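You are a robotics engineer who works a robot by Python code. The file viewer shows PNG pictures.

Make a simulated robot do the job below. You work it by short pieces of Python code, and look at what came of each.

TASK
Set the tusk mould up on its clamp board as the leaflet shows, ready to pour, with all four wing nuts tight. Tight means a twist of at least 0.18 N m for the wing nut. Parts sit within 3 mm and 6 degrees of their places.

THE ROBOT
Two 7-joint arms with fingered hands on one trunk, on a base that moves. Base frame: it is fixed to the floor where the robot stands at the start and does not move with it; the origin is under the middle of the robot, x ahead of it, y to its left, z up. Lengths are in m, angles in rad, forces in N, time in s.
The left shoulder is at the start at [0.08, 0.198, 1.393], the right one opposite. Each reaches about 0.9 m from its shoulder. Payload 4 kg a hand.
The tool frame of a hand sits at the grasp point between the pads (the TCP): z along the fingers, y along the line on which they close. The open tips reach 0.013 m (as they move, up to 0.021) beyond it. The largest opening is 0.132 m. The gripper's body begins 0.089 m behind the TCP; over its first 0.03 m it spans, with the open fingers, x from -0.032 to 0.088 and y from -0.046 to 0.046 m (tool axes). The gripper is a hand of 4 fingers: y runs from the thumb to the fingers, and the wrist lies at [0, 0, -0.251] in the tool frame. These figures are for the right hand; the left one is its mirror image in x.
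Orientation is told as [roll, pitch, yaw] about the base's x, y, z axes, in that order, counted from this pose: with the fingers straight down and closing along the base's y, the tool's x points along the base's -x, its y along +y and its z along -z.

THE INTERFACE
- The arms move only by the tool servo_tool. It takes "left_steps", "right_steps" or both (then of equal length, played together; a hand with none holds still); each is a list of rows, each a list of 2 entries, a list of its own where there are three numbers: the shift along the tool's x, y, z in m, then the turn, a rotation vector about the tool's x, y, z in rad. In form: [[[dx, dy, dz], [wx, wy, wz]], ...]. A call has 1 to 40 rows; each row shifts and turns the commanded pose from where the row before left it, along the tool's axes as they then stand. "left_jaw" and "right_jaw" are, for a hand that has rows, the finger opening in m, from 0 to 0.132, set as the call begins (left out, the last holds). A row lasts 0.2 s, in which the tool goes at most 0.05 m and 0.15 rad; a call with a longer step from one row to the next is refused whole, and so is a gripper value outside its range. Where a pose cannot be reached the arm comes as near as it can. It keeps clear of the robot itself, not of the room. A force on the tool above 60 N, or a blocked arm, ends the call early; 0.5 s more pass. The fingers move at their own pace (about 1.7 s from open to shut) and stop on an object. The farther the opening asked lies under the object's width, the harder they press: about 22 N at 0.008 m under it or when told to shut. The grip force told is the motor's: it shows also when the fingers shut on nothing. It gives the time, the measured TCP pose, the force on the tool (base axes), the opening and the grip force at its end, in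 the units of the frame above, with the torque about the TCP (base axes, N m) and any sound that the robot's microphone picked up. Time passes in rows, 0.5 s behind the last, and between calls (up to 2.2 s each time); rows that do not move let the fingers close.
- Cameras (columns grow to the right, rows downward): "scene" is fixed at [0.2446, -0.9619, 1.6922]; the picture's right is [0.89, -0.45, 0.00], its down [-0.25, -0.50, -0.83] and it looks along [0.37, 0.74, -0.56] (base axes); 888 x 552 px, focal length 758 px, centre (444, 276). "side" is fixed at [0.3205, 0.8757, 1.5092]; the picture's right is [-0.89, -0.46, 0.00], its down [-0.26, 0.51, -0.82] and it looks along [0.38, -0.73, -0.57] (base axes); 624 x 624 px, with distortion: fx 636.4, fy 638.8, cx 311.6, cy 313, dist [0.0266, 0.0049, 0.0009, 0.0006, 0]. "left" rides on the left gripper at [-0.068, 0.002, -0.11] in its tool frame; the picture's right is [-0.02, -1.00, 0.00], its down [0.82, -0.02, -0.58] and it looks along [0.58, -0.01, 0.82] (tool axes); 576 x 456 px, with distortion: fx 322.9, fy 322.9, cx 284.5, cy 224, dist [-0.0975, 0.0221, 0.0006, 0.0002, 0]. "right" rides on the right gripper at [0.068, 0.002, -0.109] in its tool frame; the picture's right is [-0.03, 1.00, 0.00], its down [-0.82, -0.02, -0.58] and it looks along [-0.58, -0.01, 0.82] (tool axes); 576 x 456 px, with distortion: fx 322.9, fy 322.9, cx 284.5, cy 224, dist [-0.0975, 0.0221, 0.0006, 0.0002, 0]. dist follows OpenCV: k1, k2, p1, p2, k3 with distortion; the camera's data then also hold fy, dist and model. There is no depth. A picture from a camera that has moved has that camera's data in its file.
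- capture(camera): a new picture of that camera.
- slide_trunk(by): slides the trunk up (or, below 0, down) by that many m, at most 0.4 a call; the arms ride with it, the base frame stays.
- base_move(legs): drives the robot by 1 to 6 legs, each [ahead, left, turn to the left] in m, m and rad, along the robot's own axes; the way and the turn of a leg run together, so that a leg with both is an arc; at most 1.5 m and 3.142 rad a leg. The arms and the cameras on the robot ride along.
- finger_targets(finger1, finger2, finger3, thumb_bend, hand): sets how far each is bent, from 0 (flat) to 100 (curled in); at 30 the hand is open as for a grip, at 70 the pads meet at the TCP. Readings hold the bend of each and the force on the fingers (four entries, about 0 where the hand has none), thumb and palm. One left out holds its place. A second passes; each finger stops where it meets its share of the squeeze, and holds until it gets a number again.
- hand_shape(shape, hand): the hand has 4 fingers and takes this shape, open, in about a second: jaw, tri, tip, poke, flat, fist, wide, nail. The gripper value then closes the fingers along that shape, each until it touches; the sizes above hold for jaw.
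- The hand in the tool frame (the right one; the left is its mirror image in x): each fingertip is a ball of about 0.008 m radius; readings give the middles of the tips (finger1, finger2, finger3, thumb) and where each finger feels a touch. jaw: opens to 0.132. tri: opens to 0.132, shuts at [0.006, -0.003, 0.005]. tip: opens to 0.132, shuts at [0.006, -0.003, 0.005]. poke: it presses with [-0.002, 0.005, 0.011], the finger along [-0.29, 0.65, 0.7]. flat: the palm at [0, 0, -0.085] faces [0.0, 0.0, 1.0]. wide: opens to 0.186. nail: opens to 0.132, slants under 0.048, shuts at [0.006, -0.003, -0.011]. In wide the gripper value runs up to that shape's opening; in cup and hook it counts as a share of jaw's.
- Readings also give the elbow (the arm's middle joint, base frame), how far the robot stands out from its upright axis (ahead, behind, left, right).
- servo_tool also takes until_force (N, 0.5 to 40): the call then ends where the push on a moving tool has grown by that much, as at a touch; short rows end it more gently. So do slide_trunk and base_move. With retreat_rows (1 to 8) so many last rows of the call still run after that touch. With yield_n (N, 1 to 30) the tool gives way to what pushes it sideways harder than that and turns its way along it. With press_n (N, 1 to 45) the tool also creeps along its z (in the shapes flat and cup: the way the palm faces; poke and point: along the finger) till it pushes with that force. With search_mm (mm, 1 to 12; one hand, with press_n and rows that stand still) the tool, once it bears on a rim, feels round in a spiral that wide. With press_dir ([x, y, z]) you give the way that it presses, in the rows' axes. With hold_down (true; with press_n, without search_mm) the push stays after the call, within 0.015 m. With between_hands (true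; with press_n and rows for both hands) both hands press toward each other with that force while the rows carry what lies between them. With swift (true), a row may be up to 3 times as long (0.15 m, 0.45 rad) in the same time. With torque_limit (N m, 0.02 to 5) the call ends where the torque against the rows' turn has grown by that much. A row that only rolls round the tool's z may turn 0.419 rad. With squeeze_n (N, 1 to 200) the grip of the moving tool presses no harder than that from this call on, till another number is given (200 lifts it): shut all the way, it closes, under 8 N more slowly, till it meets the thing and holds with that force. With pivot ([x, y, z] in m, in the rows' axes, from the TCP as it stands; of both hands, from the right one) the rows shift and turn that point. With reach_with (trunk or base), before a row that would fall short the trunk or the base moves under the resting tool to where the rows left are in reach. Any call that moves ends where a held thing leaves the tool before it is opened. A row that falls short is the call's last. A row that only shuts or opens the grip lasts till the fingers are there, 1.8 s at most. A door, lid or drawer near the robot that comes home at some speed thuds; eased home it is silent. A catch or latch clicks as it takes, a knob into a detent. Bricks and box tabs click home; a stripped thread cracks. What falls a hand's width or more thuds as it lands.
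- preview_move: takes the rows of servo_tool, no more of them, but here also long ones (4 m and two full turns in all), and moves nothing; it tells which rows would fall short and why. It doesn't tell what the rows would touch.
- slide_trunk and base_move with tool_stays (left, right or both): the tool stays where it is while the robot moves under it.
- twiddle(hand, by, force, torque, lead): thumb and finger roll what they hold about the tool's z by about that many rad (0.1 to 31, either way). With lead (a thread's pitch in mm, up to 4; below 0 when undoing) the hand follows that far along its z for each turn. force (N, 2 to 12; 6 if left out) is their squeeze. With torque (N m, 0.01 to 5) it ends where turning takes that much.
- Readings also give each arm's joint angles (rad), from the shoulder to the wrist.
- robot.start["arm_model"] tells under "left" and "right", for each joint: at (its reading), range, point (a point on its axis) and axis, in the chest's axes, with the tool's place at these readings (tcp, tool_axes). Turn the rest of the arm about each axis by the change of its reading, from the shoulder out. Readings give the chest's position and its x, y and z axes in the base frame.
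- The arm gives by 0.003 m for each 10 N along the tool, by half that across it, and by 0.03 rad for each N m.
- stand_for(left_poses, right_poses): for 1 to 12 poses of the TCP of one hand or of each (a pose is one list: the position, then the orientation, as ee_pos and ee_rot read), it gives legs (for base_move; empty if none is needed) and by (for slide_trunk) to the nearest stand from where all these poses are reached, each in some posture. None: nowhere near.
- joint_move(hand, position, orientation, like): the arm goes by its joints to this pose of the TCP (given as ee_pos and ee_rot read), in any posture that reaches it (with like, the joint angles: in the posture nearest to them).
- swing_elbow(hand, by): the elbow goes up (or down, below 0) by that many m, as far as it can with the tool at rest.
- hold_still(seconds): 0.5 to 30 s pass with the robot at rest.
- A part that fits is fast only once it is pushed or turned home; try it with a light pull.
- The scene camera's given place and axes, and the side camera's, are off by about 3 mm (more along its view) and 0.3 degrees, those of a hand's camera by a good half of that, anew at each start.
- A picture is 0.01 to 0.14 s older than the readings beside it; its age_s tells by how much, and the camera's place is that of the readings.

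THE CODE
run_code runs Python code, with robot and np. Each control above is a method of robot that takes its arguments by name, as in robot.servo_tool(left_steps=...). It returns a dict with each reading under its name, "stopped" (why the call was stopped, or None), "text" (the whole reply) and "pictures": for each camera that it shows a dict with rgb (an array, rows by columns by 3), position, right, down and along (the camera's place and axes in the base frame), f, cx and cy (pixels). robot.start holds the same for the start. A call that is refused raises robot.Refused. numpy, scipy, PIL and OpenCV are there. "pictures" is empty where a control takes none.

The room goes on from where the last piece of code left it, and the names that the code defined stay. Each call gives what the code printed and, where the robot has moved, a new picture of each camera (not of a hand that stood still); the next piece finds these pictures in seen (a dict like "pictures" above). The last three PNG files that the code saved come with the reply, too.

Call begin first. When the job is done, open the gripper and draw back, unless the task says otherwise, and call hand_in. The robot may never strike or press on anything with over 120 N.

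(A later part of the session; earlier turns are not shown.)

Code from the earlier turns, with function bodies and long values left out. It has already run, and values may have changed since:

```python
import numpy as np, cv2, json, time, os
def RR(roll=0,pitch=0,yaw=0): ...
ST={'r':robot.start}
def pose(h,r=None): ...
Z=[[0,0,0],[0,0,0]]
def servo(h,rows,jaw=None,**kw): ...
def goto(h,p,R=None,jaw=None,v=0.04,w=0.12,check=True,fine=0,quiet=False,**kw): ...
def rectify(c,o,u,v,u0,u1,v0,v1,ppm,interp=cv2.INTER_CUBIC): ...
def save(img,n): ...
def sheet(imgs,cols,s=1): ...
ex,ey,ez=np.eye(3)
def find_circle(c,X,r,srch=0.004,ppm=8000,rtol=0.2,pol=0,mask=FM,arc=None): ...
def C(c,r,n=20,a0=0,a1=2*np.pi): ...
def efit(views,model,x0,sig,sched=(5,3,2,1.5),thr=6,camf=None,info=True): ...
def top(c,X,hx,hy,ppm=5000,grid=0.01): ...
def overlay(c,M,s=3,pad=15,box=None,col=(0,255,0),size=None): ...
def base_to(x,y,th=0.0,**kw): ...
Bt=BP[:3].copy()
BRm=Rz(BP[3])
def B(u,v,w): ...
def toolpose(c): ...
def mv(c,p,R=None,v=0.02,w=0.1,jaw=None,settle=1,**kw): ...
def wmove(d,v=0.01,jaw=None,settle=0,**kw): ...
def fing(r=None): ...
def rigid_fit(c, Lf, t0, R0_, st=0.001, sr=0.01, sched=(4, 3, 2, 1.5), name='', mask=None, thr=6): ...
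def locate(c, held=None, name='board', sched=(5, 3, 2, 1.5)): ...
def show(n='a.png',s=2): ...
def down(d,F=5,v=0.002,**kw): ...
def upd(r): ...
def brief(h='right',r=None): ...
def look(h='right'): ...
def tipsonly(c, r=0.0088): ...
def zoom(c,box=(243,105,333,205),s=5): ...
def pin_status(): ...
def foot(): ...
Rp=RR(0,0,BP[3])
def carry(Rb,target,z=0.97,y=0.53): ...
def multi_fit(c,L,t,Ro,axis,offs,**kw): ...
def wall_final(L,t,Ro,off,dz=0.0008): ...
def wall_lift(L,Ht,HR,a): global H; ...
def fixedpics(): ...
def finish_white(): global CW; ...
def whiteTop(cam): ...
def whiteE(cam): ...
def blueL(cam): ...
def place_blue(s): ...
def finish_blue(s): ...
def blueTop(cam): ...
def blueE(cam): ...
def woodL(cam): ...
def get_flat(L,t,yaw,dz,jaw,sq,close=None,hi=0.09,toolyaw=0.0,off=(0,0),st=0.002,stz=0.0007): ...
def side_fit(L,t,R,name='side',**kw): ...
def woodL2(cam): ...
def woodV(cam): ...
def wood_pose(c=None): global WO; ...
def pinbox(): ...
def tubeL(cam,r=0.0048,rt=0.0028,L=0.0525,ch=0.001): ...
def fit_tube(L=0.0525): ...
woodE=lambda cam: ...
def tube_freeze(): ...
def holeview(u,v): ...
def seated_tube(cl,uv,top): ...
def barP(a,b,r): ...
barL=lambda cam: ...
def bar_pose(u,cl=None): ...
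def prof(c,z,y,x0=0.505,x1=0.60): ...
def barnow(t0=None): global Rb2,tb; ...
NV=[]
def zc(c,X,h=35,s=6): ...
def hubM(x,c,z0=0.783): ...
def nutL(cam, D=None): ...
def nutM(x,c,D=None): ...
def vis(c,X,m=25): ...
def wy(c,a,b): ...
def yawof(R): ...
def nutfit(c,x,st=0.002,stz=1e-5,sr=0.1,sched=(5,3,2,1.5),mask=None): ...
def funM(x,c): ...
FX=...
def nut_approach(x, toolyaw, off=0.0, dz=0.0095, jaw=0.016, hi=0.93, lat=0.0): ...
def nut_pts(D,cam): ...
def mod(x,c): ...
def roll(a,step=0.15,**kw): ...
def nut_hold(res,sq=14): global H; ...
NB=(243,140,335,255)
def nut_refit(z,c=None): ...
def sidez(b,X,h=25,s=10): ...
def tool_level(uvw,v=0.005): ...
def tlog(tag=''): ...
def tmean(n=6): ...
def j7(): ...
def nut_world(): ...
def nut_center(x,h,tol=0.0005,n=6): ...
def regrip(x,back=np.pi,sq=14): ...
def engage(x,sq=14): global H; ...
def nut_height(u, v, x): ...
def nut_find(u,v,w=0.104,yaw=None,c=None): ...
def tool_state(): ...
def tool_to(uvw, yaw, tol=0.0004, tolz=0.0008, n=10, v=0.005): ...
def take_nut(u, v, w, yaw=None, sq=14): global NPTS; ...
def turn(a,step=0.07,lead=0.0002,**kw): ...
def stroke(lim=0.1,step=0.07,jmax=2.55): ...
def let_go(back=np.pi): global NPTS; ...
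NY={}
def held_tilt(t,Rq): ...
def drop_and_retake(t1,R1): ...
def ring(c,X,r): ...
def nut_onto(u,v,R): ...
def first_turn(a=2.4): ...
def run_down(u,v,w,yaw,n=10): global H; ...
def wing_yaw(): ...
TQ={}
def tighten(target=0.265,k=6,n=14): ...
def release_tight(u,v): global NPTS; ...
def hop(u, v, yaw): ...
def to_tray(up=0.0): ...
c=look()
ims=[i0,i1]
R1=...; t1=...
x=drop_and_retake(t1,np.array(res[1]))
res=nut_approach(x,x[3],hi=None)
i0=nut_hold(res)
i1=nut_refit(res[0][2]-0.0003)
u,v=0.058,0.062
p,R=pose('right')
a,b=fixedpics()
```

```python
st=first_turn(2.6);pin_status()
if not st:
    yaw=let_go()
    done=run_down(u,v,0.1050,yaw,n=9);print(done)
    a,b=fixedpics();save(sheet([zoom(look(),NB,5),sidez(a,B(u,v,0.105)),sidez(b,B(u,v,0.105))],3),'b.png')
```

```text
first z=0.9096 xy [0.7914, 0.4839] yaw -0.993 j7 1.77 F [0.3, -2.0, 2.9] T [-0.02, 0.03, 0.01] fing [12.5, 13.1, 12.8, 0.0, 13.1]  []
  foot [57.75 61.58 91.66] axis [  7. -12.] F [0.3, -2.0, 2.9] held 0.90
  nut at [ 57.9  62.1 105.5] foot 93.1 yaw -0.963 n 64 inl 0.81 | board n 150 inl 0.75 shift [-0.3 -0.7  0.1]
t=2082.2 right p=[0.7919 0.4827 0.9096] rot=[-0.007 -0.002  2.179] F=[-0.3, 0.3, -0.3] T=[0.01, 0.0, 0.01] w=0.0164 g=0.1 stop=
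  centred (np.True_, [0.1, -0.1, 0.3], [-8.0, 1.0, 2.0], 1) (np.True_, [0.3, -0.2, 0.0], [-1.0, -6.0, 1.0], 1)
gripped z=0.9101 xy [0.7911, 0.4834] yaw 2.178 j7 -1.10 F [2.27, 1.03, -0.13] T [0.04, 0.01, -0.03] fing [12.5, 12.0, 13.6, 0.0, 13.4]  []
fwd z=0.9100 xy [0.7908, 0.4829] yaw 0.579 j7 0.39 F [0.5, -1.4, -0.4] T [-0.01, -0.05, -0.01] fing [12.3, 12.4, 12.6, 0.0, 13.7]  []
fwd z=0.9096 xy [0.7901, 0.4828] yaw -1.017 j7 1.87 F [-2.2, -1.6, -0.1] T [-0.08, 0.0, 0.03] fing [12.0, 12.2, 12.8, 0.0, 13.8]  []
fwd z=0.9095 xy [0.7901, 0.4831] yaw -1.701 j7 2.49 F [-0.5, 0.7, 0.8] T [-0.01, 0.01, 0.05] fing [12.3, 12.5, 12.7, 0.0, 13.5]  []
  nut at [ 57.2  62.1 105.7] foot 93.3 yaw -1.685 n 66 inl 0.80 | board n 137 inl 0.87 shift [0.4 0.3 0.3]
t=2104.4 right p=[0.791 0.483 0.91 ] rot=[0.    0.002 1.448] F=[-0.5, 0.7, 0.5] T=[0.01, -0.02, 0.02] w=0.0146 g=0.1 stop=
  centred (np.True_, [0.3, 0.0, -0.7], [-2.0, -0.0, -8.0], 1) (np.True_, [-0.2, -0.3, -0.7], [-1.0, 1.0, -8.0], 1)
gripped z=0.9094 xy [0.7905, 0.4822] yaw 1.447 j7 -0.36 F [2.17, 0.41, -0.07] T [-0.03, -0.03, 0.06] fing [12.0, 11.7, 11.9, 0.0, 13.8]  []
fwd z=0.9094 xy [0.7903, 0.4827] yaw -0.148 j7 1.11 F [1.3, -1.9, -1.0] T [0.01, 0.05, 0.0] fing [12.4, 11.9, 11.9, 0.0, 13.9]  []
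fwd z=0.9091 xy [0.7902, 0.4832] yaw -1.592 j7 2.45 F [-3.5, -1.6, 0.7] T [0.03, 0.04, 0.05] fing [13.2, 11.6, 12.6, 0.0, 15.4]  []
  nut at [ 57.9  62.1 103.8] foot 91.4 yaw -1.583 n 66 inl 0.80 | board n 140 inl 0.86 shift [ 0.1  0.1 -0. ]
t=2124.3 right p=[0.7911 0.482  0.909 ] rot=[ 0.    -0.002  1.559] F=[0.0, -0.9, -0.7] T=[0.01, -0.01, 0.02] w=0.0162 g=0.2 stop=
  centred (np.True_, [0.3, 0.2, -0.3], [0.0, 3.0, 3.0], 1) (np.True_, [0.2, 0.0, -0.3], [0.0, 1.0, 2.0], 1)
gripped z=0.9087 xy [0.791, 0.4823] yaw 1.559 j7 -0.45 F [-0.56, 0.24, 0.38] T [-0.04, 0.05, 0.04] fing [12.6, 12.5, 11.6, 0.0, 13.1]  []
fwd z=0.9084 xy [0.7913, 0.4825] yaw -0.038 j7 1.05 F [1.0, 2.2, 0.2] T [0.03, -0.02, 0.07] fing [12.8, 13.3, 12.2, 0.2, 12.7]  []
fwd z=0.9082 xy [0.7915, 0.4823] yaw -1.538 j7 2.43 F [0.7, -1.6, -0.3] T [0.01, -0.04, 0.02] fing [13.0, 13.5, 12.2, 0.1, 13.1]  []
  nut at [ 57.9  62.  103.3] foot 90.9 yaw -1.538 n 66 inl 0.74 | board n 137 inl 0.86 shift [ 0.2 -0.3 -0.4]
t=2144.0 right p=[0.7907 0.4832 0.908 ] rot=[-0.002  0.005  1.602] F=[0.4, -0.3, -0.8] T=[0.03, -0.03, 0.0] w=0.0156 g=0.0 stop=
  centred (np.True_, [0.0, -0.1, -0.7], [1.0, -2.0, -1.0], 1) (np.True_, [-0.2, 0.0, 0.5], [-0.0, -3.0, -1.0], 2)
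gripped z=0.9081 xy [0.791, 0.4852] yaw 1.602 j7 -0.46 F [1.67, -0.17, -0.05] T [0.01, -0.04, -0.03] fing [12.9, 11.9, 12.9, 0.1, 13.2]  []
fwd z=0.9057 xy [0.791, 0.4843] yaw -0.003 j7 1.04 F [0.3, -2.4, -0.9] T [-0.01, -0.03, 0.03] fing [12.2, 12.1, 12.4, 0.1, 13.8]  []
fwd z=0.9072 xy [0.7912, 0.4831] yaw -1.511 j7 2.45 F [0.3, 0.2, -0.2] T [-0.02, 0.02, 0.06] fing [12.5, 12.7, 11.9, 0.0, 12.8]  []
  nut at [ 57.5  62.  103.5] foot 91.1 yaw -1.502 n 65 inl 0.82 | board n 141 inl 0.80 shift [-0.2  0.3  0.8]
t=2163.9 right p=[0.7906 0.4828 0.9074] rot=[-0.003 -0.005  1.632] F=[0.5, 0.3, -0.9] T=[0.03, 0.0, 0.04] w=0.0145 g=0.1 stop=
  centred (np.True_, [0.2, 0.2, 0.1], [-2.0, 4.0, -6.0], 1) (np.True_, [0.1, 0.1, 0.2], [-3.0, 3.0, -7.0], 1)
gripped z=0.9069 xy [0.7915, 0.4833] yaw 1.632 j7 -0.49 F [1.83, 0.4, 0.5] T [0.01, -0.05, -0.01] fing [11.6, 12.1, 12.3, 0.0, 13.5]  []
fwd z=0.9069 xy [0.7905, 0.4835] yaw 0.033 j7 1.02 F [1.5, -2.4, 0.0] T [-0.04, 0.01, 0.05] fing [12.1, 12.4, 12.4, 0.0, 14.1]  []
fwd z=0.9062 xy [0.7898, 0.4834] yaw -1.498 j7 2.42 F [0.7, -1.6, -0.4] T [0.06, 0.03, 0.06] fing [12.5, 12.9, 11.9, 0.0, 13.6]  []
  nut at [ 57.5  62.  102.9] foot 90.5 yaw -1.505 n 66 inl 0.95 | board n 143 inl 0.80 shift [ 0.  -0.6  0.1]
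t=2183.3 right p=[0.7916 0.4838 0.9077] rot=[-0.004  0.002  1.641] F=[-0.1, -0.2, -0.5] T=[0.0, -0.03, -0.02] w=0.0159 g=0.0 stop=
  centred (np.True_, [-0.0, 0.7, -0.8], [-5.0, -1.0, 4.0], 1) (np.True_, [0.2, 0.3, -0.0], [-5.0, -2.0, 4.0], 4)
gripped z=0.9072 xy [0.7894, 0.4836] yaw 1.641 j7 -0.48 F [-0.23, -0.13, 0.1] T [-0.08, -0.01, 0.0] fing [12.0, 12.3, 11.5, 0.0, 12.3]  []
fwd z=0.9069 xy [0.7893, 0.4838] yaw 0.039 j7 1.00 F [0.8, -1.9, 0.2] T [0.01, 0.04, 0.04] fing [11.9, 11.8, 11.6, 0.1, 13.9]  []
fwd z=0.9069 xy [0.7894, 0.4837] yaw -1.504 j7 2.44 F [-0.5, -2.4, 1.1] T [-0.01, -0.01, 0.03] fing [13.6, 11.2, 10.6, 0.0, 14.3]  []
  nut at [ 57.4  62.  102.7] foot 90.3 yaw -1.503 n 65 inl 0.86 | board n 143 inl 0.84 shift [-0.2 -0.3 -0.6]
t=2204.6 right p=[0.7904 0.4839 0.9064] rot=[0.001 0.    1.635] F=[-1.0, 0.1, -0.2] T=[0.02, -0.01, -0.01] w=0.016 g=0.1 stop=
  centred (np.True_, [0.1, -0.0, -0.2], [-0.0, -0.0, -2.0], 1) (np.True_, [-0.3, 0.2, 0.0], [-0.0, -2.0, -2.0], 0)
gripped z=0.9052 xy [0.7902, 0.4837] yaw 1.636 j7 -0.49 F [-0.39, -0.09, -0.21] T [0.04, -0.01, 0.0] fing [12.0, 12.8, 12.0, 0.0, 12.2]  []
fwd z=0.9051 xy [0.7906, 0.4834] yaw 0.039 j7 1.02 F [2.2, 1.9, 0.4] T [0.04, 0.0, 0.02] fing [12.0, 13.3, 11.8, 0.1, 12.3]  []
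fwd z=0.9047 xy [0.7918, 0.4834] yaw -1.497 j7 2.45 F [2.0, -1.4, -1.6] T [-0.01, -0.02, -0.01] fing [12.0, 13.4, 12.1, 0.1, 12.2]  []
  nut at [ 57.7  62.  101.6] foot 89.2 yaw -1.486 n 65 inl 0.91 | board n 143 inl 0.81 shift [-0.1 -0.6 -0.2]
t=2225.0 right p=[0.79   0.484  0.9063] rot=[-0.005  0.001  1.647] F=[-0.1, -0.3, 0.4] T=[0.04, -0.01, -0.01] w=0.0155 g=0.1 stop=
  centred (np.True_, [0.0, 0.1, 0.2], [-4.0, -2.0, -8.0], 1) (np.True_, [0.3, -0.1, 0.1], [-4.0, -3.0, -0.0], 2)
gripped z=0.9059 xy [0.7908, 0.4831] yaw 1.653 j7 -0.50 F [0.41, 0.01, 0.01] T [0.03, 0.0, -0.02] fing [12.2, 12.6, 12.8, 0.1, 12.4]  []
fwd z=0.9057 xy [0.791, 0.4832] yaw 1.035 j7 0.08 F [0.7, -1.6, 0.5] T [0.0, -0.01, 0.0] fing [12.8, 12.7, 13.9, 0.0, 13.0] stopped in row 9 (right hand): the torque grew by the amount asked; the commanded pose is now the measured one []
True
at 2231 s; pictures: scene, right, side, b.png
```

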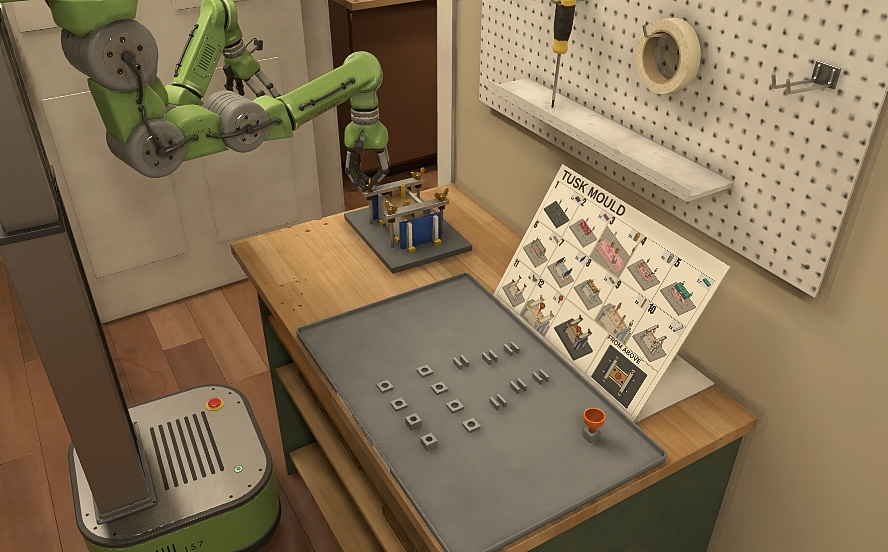

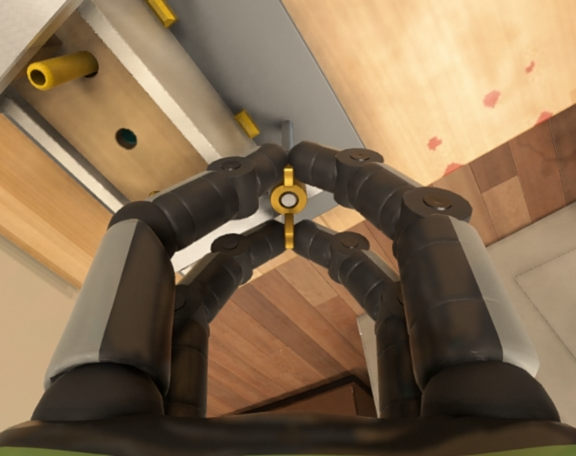

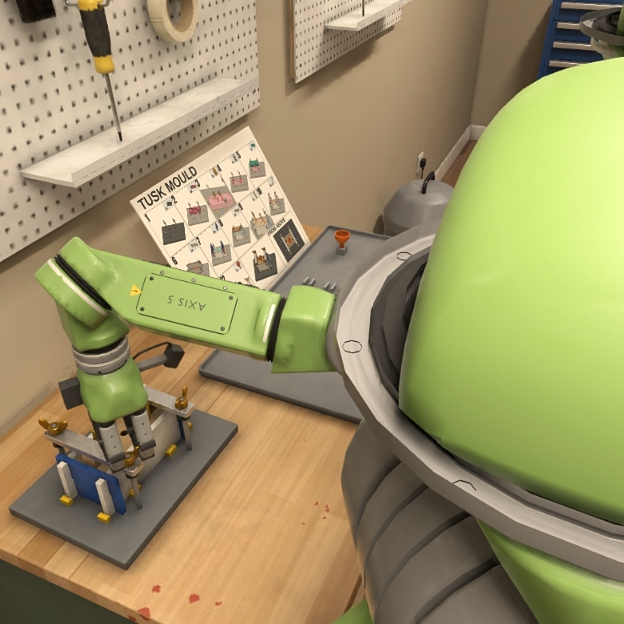

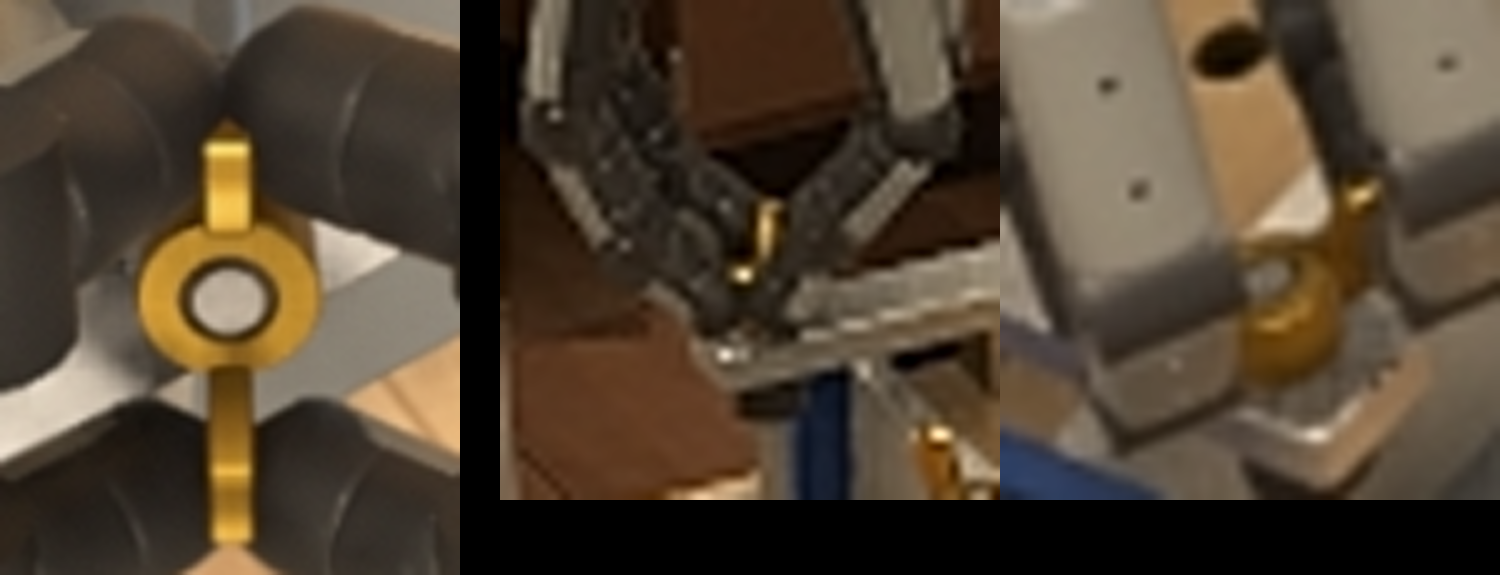

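```python
T=tighten(0.27);print(T);ims=[release_tight(u,v)]
def recheck(u,v):
    y=NY[(u,v)];y=(y+0.3)%np.pi-0.3
    hop(u,v,y);take_nut(u,v,0.1008,y);ST['dfl']=0;w0=wing_yaw()[0];T0=tmean(6)[0][2];print('  start wing %.3f T=%.3f'%(w0,T0))
    for i in range(14):
        servo('right',[[[0,0,0],[0,0,0.018]]]*2+[Z]);T=tmean(6)[0][2];wy_,d,inl=wing_yaw();print('  wing turned %.3f T=%.3f'%(w0-wy_,T))
        if T>=0.255: break
    ims.append(release_tight(u,v))
recheck(-0.058,0.062)
p,R=pose('right');goto('right',[p[0]+0.03,p[1]+0.03,Bt[2]+0.16],R,v=0.01,quiet=True)
r=upd(robot.slide_trunk(by=1.275-ST['r']['chest position'][2],tool_stays='right'));print(r['chest position'],r['stopped'])
recheck(-0.058,-0.062);recheck(0.058,-0.062)
print(TQ,NY);save(sheet(ims,4),'a.png')
```

```text
yaw 0.977 wing 0.987 (lag 0.009 inl 0.83) T=0.115 F=[ 1.  -1.9 -0.1] []
  yaw 0.728 wing 0.751 (lag 0.024 inl 0.91) T=0.152 F=[ 1.  -2.2  0.1] []
  yaw 0.483 wing 0.524 (lag 0.042 inl 0.96) T=0.203 F=[ 1.  -1.9 -0. ] []
  yaw 0.287 wing 0.344 (lag 0.056 inl 0.88) T=0.252 F=[ 1.5 -1.3 -0.1] []
  yaw 0.237 wing 0.300 (lag 0.062 inl 0.78) T=0.265 F=[ 1.2 -1.6  0.1] []
0.265
  final torque 0.275
  nut at [ 58.1  62.4 101.4] foot 89.0 yaw 0.290 n 65 inl 0.88 | board n 219 inl 0.87 shift [ 0.9  0.3 -0. ]
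  hop [0.006, 0.002, 1.857] -1.019
  nut at [-58.   62.  100.6] foot 88.2 yaw 1.859 n 65 inl 0.92 | board n 234 inl 0.81 shift [ 0.3 -0.3  0.6]
t=2273.8 right p=[0.7929 0.3689 0.9061] rot=[0.008 0.001 1.856] F=[0.1, -0.2, 0.6] T=[0.0, -0.02, -0.03] w=0.016 g=0.1 stop=
  centred (np.True_, [-0.4, -0.1, -0.2], [7.0, -2.0, -4.0], 1) (np.True_, [-0.2, 0.3, -0.1], [6.0, -3.0, -4.0], 0)
gripped z=0.9060 xy [0.793, 0.3689] yaw 1.857 j7 -0.94 F [-0.11, 0.4, -0.39] T [-0.04, 0.0, 0.03] fing [12.7, 12.9, 11.9, 0.1, 13.5]  []
  start wing 1.855 T=0.020
  wing turned -0.002 T=0.135
  wing turned 0.023 T=0.212
  wing turned 0.046 T=0.272
  final torque 0.271
  nut at [-58.4  62.  101.5] foot 89.1 yaw 1.834 n 65 inl 0.89 | board n 234 inl 0.82 shift [ 0.1  0.6 -0.5]
[0.2346, 0.5319, 1.2754] None
  hop [-0.002, 0.003, 0.231] 0.52
  nut at [-58.  -61.9 100.8] foot 88.4 yaw 0.248 n 66 inl 0.77 | board n 144 inl 0.85 shift [1.3 0.3 0.3]
t=2315.3 right p=[0.9182 0.3703 0.9064] rot=[-0.003  0.004  0.24 ] F=[-0.4, 0.9, -0.3] T=[0.0, -0.01, 0.0] w=0.0166 g=0.0 stop=
  centred (np.True_, [-0.0, -0.0, -0.9], [-2.0, -1.0, -16.0], 1) (np.True_, [0.3, -0.1, -0.1], [-2.0, -2.0, -7.0], 0)
gripped z=0.9059 xy [0.9182, 0.3715] yaw 0.240 j7 0.61 F [-0.64, 0.67, -0.16] T [0.01, -0.03, -0.06] fing [11.6, 12.0, 11.8, 0.1, 10.9]  []
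  start wing 0.252 T=-0.022
  wing turned 0.032 T=0.132
  wing turned 0.007 T=0.205
  wing turned -0.004 T=0.292
  final torque 0.293
  nut at [-58.  -62.  100.6] foot 88.2 yaw 0.259 n 66 inl 0.85 | board n 143 inl 0.81 shift [-0.8 -0.4  0.3]
  hop [-0.004, 0.0, 0.291] 0.695
  nut at [ 58.1 -61.5 101.9] foot 89.5 yaw 0.300 n 66 inl 0.77 | board n 150 inl 0.86 shift [-0.2  1.3  0.8]
t=2352.2 right p=[0.9146 0.4867 0.9063] rot=[-0.001 -0.001  0.3  ] F=[-0.9, -1.1, 0.0] T=[0.02, 0.0, -0.02] w=0.0156 g=0.1 stop=
  centred (np.True_, [-0.1, -0.4, 0.2], [-0.0, 2.0, -0.0], 2) (np.True_, [0.2, -0.2, -0.1], [-4.0, 0.0, -2.0], 4)
gripped z=0.9052 xy [0.9139, 0.4881] yaw 0.303 j7 0.79 F [-1.55, -0.98, -0.14] T [-0.02, -0.05, 0.01] fing [11.4, 13.2, 12.1, 0.0, 12.9]  []
  start wing 0.319 T=0.065
  wing turned 0.016 T=0.168
  wing turned 0.019 T=0.228
  wing turned 0.042 T=0.280
  final torque 0.282
  nut at [ 58.2 -61.5 102. ] foot 89.6 yaw 0.264 n 66 inl 0.86 | board n 155 inl 0.87 shift [-0.5 -0.2  0.8]
{(-0.058, -0.062): np.float64(0.293), (-0.058, 0.062): np.float64(0.271), (0.058, -0.062): np.float64(0.282), (0.058, 0.062): np.float64(0.275)} {(-0.058, 0.062): np.float64(1.8341682740076748), (-0.058, -0.062): np.float64(0.2591280866048663), (0.058, -0.062): np.float64(0.2642162208396528), (0.058, 0.062): np.float64(0.28955195114933063)}
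at 2384 s; pictures: scene, right, left, side, a.png
```

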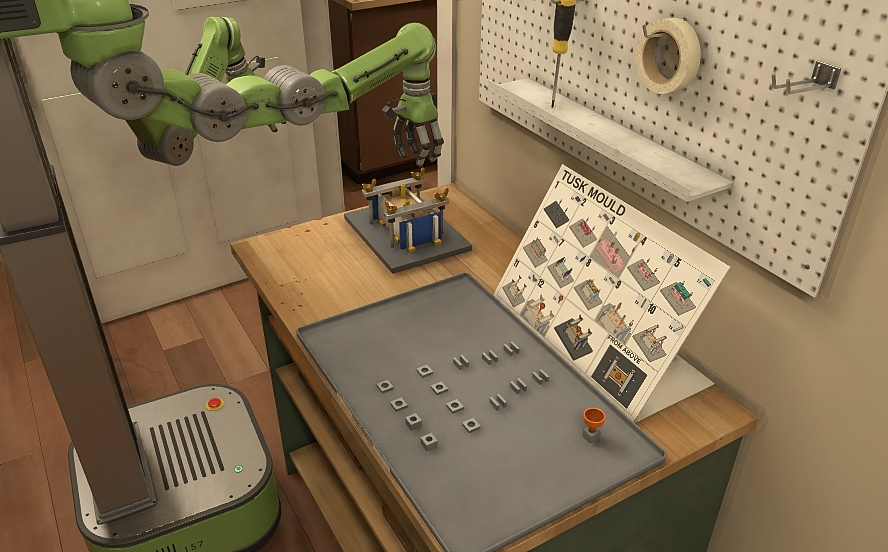

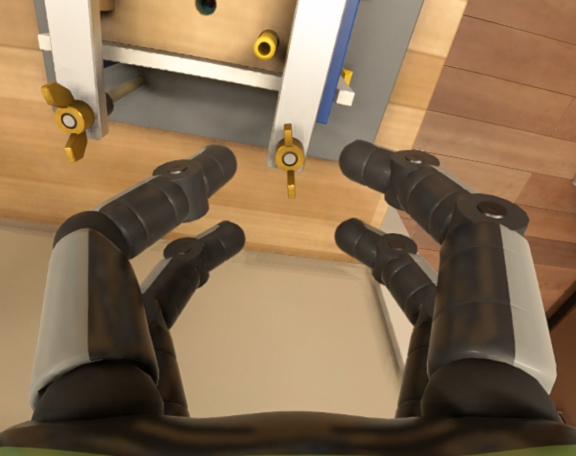

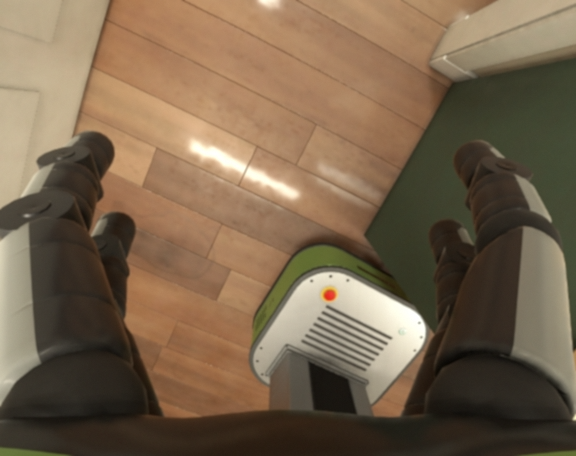

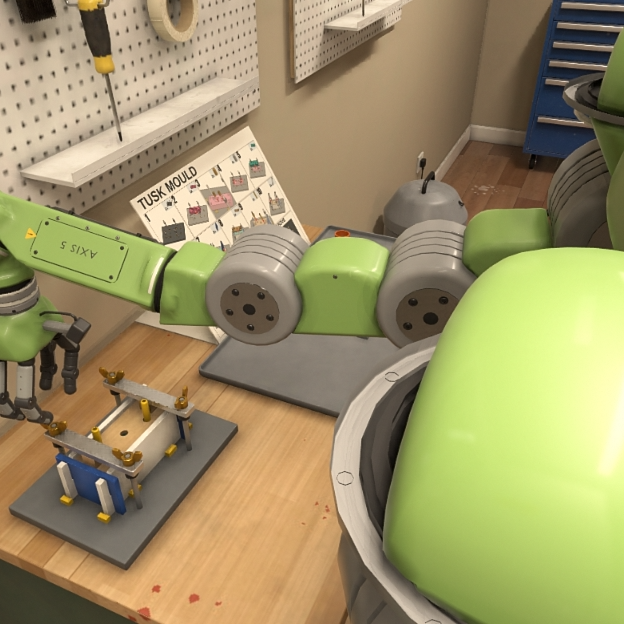

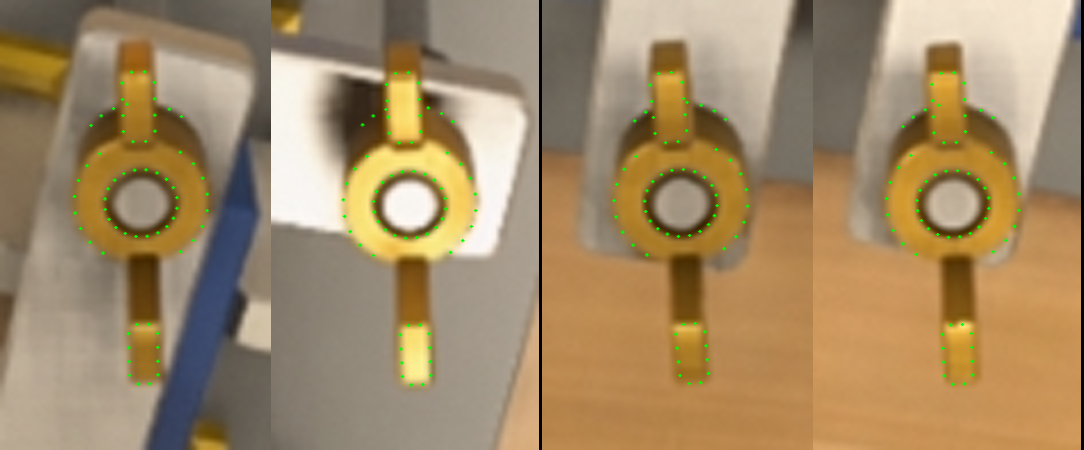

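```python
p,R=pose('right');goto('right',[p[0],p[1],0.975],R,v=0.015,quiet=True);goto('right',B(0.0,0.0,0.18),RR(0,0,0.029),v=0.02,quiet=True,jaw=0.06);servo('right',[Z]*2)
cl=locate(look(),name='board');wood_pose(cl);h=find_circle(cl,B(0,0,0.0598),0.0056,srch=0.002,mask=None);print('centre hole',np.round(BRm.T@(h['X']-Bt)*1e3,2),h['r'])
i0=top(cl,B(0,0,0.0598),0.012,0.012,ppm=20000)
to_tray(0.035);base_to(0.23,-0.12)
FV=[]
for X,yaw in(([0.76,-0.2935,0.93],0),([0.755,-0.2935,0.85],0),([0.80,-0.2935,0.875],0)):
    goto('right',X,RR(0,0,yaw),v=0.02,jaw=0.07,quiet=True);servo('right',[Z]*2);c=look();c['mask']=tipsonly(c);FV.append(c)
ims=[i0]
for c in FV[1:]:
    im=np.ascontiguousarray(rectify(c,np.array([FX[0],FX[1],0.783]),ey,-ez,-0.022,0.022,-0.066,0.004,12000))
    for k in range(-20,21,5): cv2.line(im,(int((k+22)*12),0),(int((k+22)*12),im.shape[0]),(0,255,255),1)
    for k in range(0,66,5): cv2.line(im,(0,int((66-k)*12)),(im.shape[1],int((66-k)*12)),(0,255,255),1)
    ims.append(im)
save(sheet(ims,3),'a.png')
```

```text
board n=255 med=0.20 inl=0.90 d(mm)=[ 0.25  0.55 -0.54] r(mrad)=[-0.2 -0.7 -1.6]
  wood [ 0.4  -0.05 60.42] [-0.2  0.5 -0. ] 119 inl 0.78
centre hole [ 0.33 -0.56 59.8 ] 0.0056
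base [0.1886, -0.0965, -0.006] chest [0.1947, -0.0958, 1.3052] None
base [0.2344, -0.1208, -0.002] chest [0.2395, -0.1223, 1.3054] None
at 2404 s; pictures: scene, right, left, side, a.png
```

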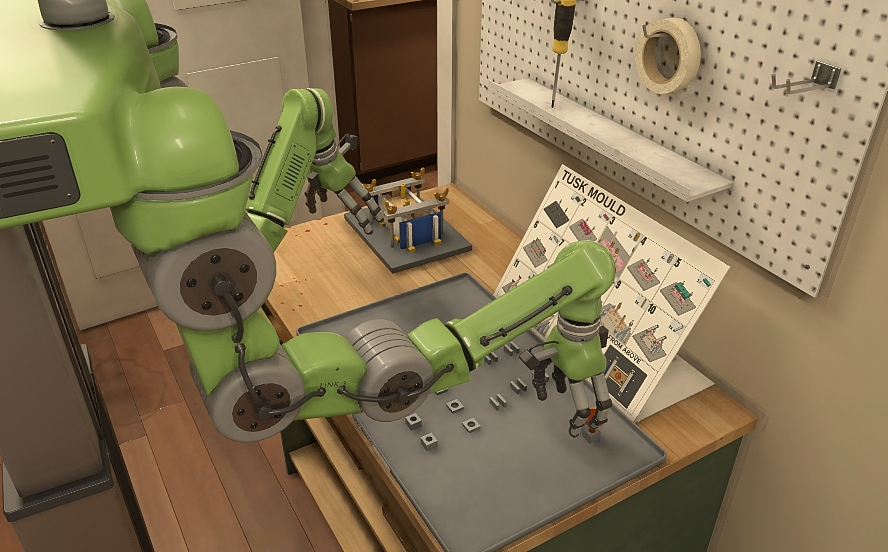

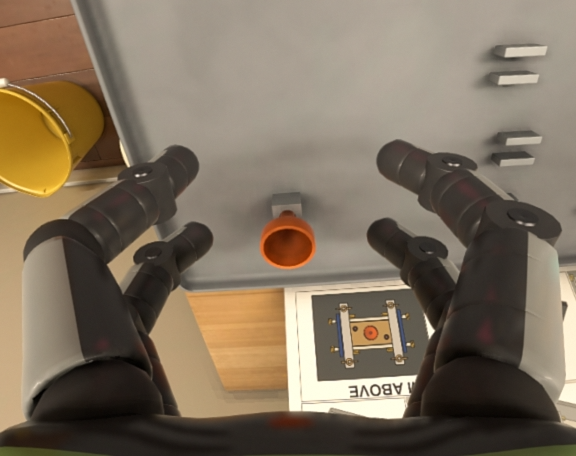

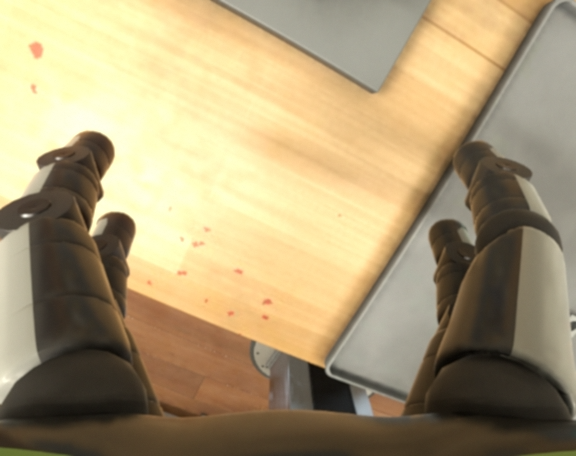

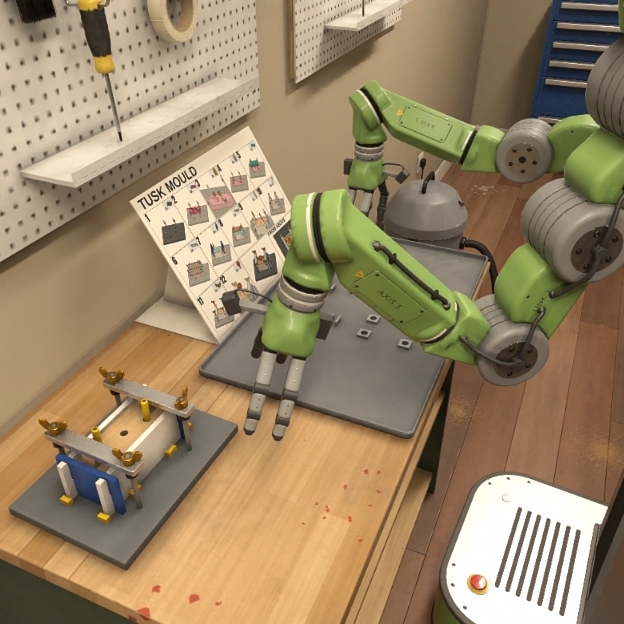

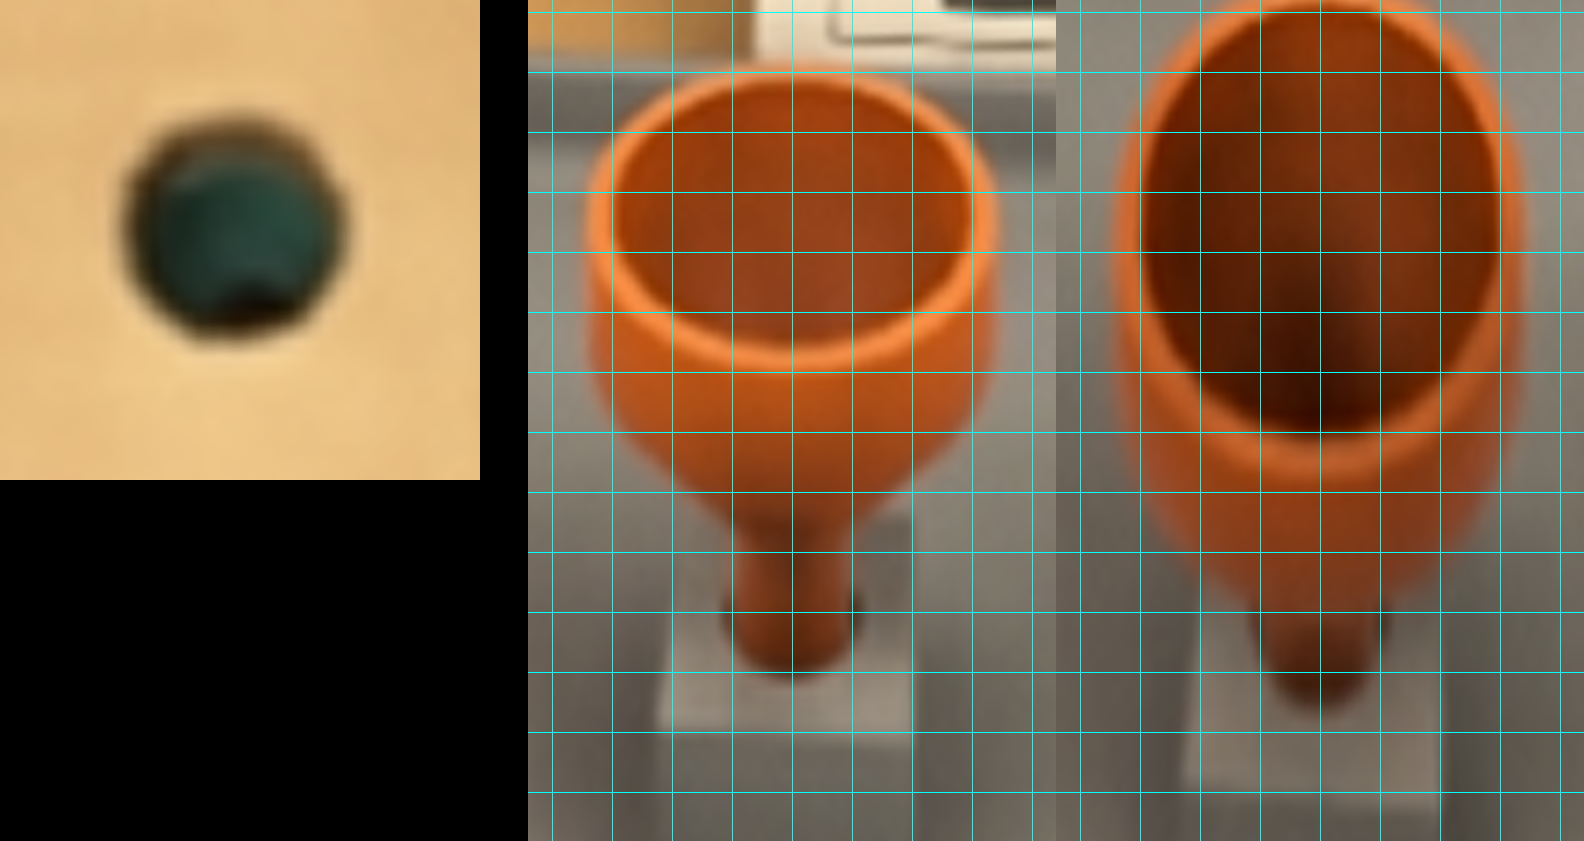

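```python
FL=0.0485
def rimL(cam): return np.vstack([C((0,0,0),0.0149,28),C((0,0,0),0.0169,28)])
def fun_fit(c,X,stz=1e-5):
    t,_=rigid_fit(c,rimL,X,np.eye(3),st=np.array([0.002,0.002,stz]),sr=0,sched=(4,3,2,1.5),mask=tipsonly(c));return t
xs=efit(FV+[NV[i] for i in(1,4,6,7)],lambda x,c:np.vstack([C(x[:3],x[3],24),C(x[:3],x[4],24)]),[*FX[:3],0.0149,0.0169],[.002,.002,.002,.0002,.0002],sched=(2,1.5,1.5))
X=xs[:3].copy();R0t=RR(0,0,0)
goto('right',X+[0,0,0.05],R0t,v=0.015,jaw=0.036,quiet=True);servo('right',[Z]*3)
c=look();X=fun_fit(c,X);print(X,ST['fit']);mv(c,X+[0,0,0.02],R0t,v=0.008)
for h in(0.02,0.0):
    if h==0:
        r=mv(c,X,R0t,v=0.004,until_force=2);print(r['stopped']);servo('right',[Z])
    for i in range(6):
        c=look();X=fun_fit(c,X);p,R=toolpose(c);e=X+[0,0,h]-p
        if np.abs(e).max()<0.0005 or i==5: break
        servo('right',[[(R.T@e*0.6).tolist(),[0,0,0]],Z])
    print(np.round(R.T@(X-p)*1e3,2),ST['fit'])
FB=(225,120,355,275);t0=R.T@(X-p);R0f=R.T.copy();fing();save(overlay(c,ST['M'],box=FB,s=5),'a.png');cf0=c
```

```text
fit n=317 med=0.30 inl=0.74 [ 0.855  -0.2935  0.8324  0.0148  0.017 ]
[ 0.855  -0.2941  0.8324] {'n': np.int64(56), 'med': np.float64(0.11742581906142723), 'inl': np.float64(0.9464285714285714)}
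[ 0.25 -0.27 19.59] {'n': np.int64(56), 'med': np.float64(0.08997550262589396), 'inl': np.float64(1.0)}
None
[0.49 0.34 0.24] {'n': np.int64(56), 'med': np.float64(0.13327210452371374), 'inl': np.float64(1.0)}
   fingers [0.0, 0.1, 0.0, 0.0, 0.0, 0.0] [[18.0, 26.1, 5.5], [-18.4, 26.3, 4.5], [-18.4, -24.5, 4.8], [18.0, -25.9, 4.8]]
at 2409 s; pictures: scene, right, side, a.png
```

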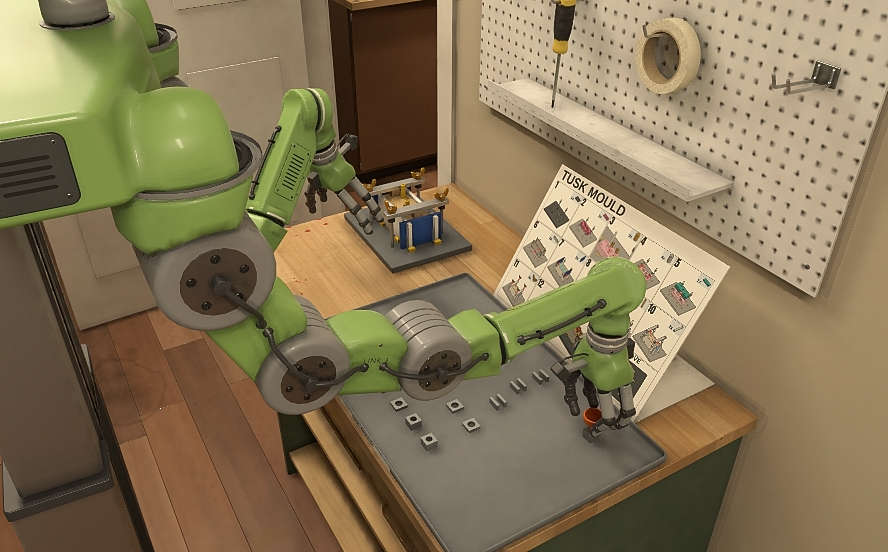

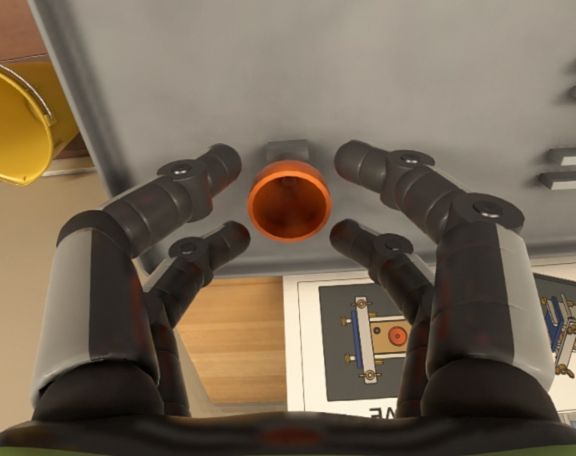

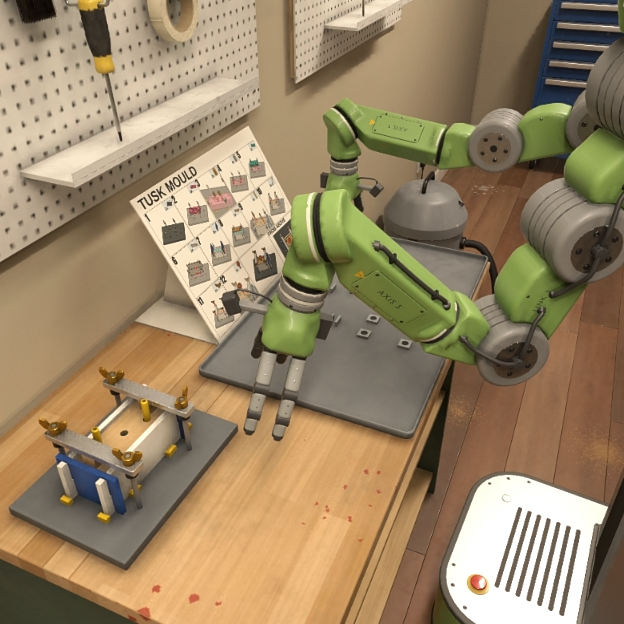

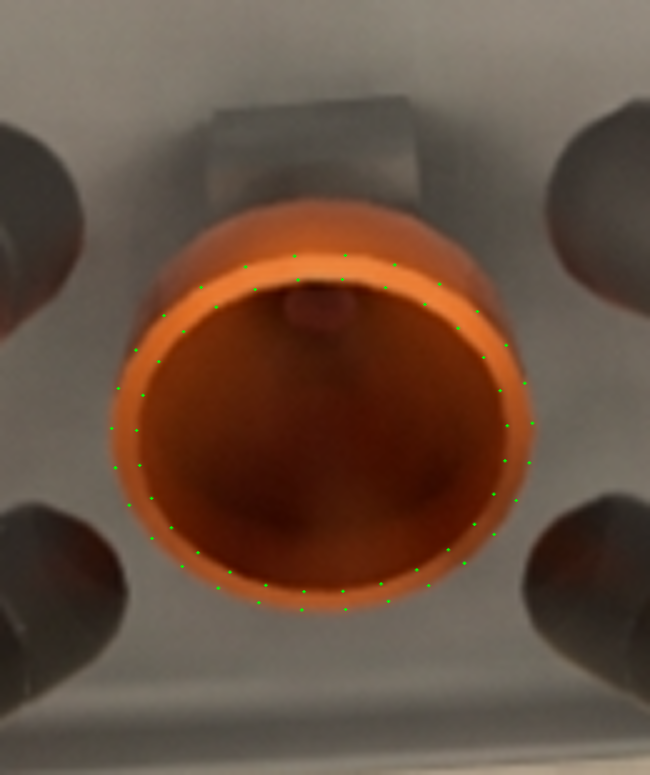

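```python
servo('right',[Z],0.008,squeeze_n=8);servo('right',[Z,Z,Z]);brief();fing();cf1=look()
wmove([0,0,0.018],v=0.002);brief();wmove([0,0,0.045],v=0.01,settle=2);cf2=look();fing()
a,b=fixedpics();p,R=pose('right')
save(sheet([zoom(cf0,FB,4),zoom(cf1,FB,4),zoom(cf2,FB,4)],3),'a.png')
save(sheet([sidez(a,p+[0,0,-0.025],30,9),sidez(b,p+[0,0,-0.025],30,9)],2),'b.png')
```

```text
t=2411.5 right p=[ 0.855  -0.2942  0.8322] rot=[-0.002  0.002  0.007] F=[0.03, 0.07, 0.01] T=[0.01, 0.0, 0.0] w=0.0135 g=7.6 stop=
   fingers [5.0, 3.4, 4.7, 0.0, 3.3, 0.0] [[18.1, 11.8, 3.7], [-17.9, 10.8, 2.4], [-18.0, -11.4, 3.8], [18.6, -11.5, 3.9]]
t=2413.8 right p=[ 0.8556 -0.2956  0.8511] rot=[-0.002  0.002  0.007] F=[0.2, 0.5, 0.1] T=[0.0, 0.02, -0.03] w=0.0131 g=8.2 stop=
   fingers [5.8, 3.9, 5.1, 0.1, 3.9, 0.0] [[18.2, 10.9, 3.7], [-17.1, 10.9, 3.8], [-18.0, -11.4, 3.8], [18.6, -11.5, 3.9]]
at 2415 s; pictures: scene, right, side, a.png, b.png
```

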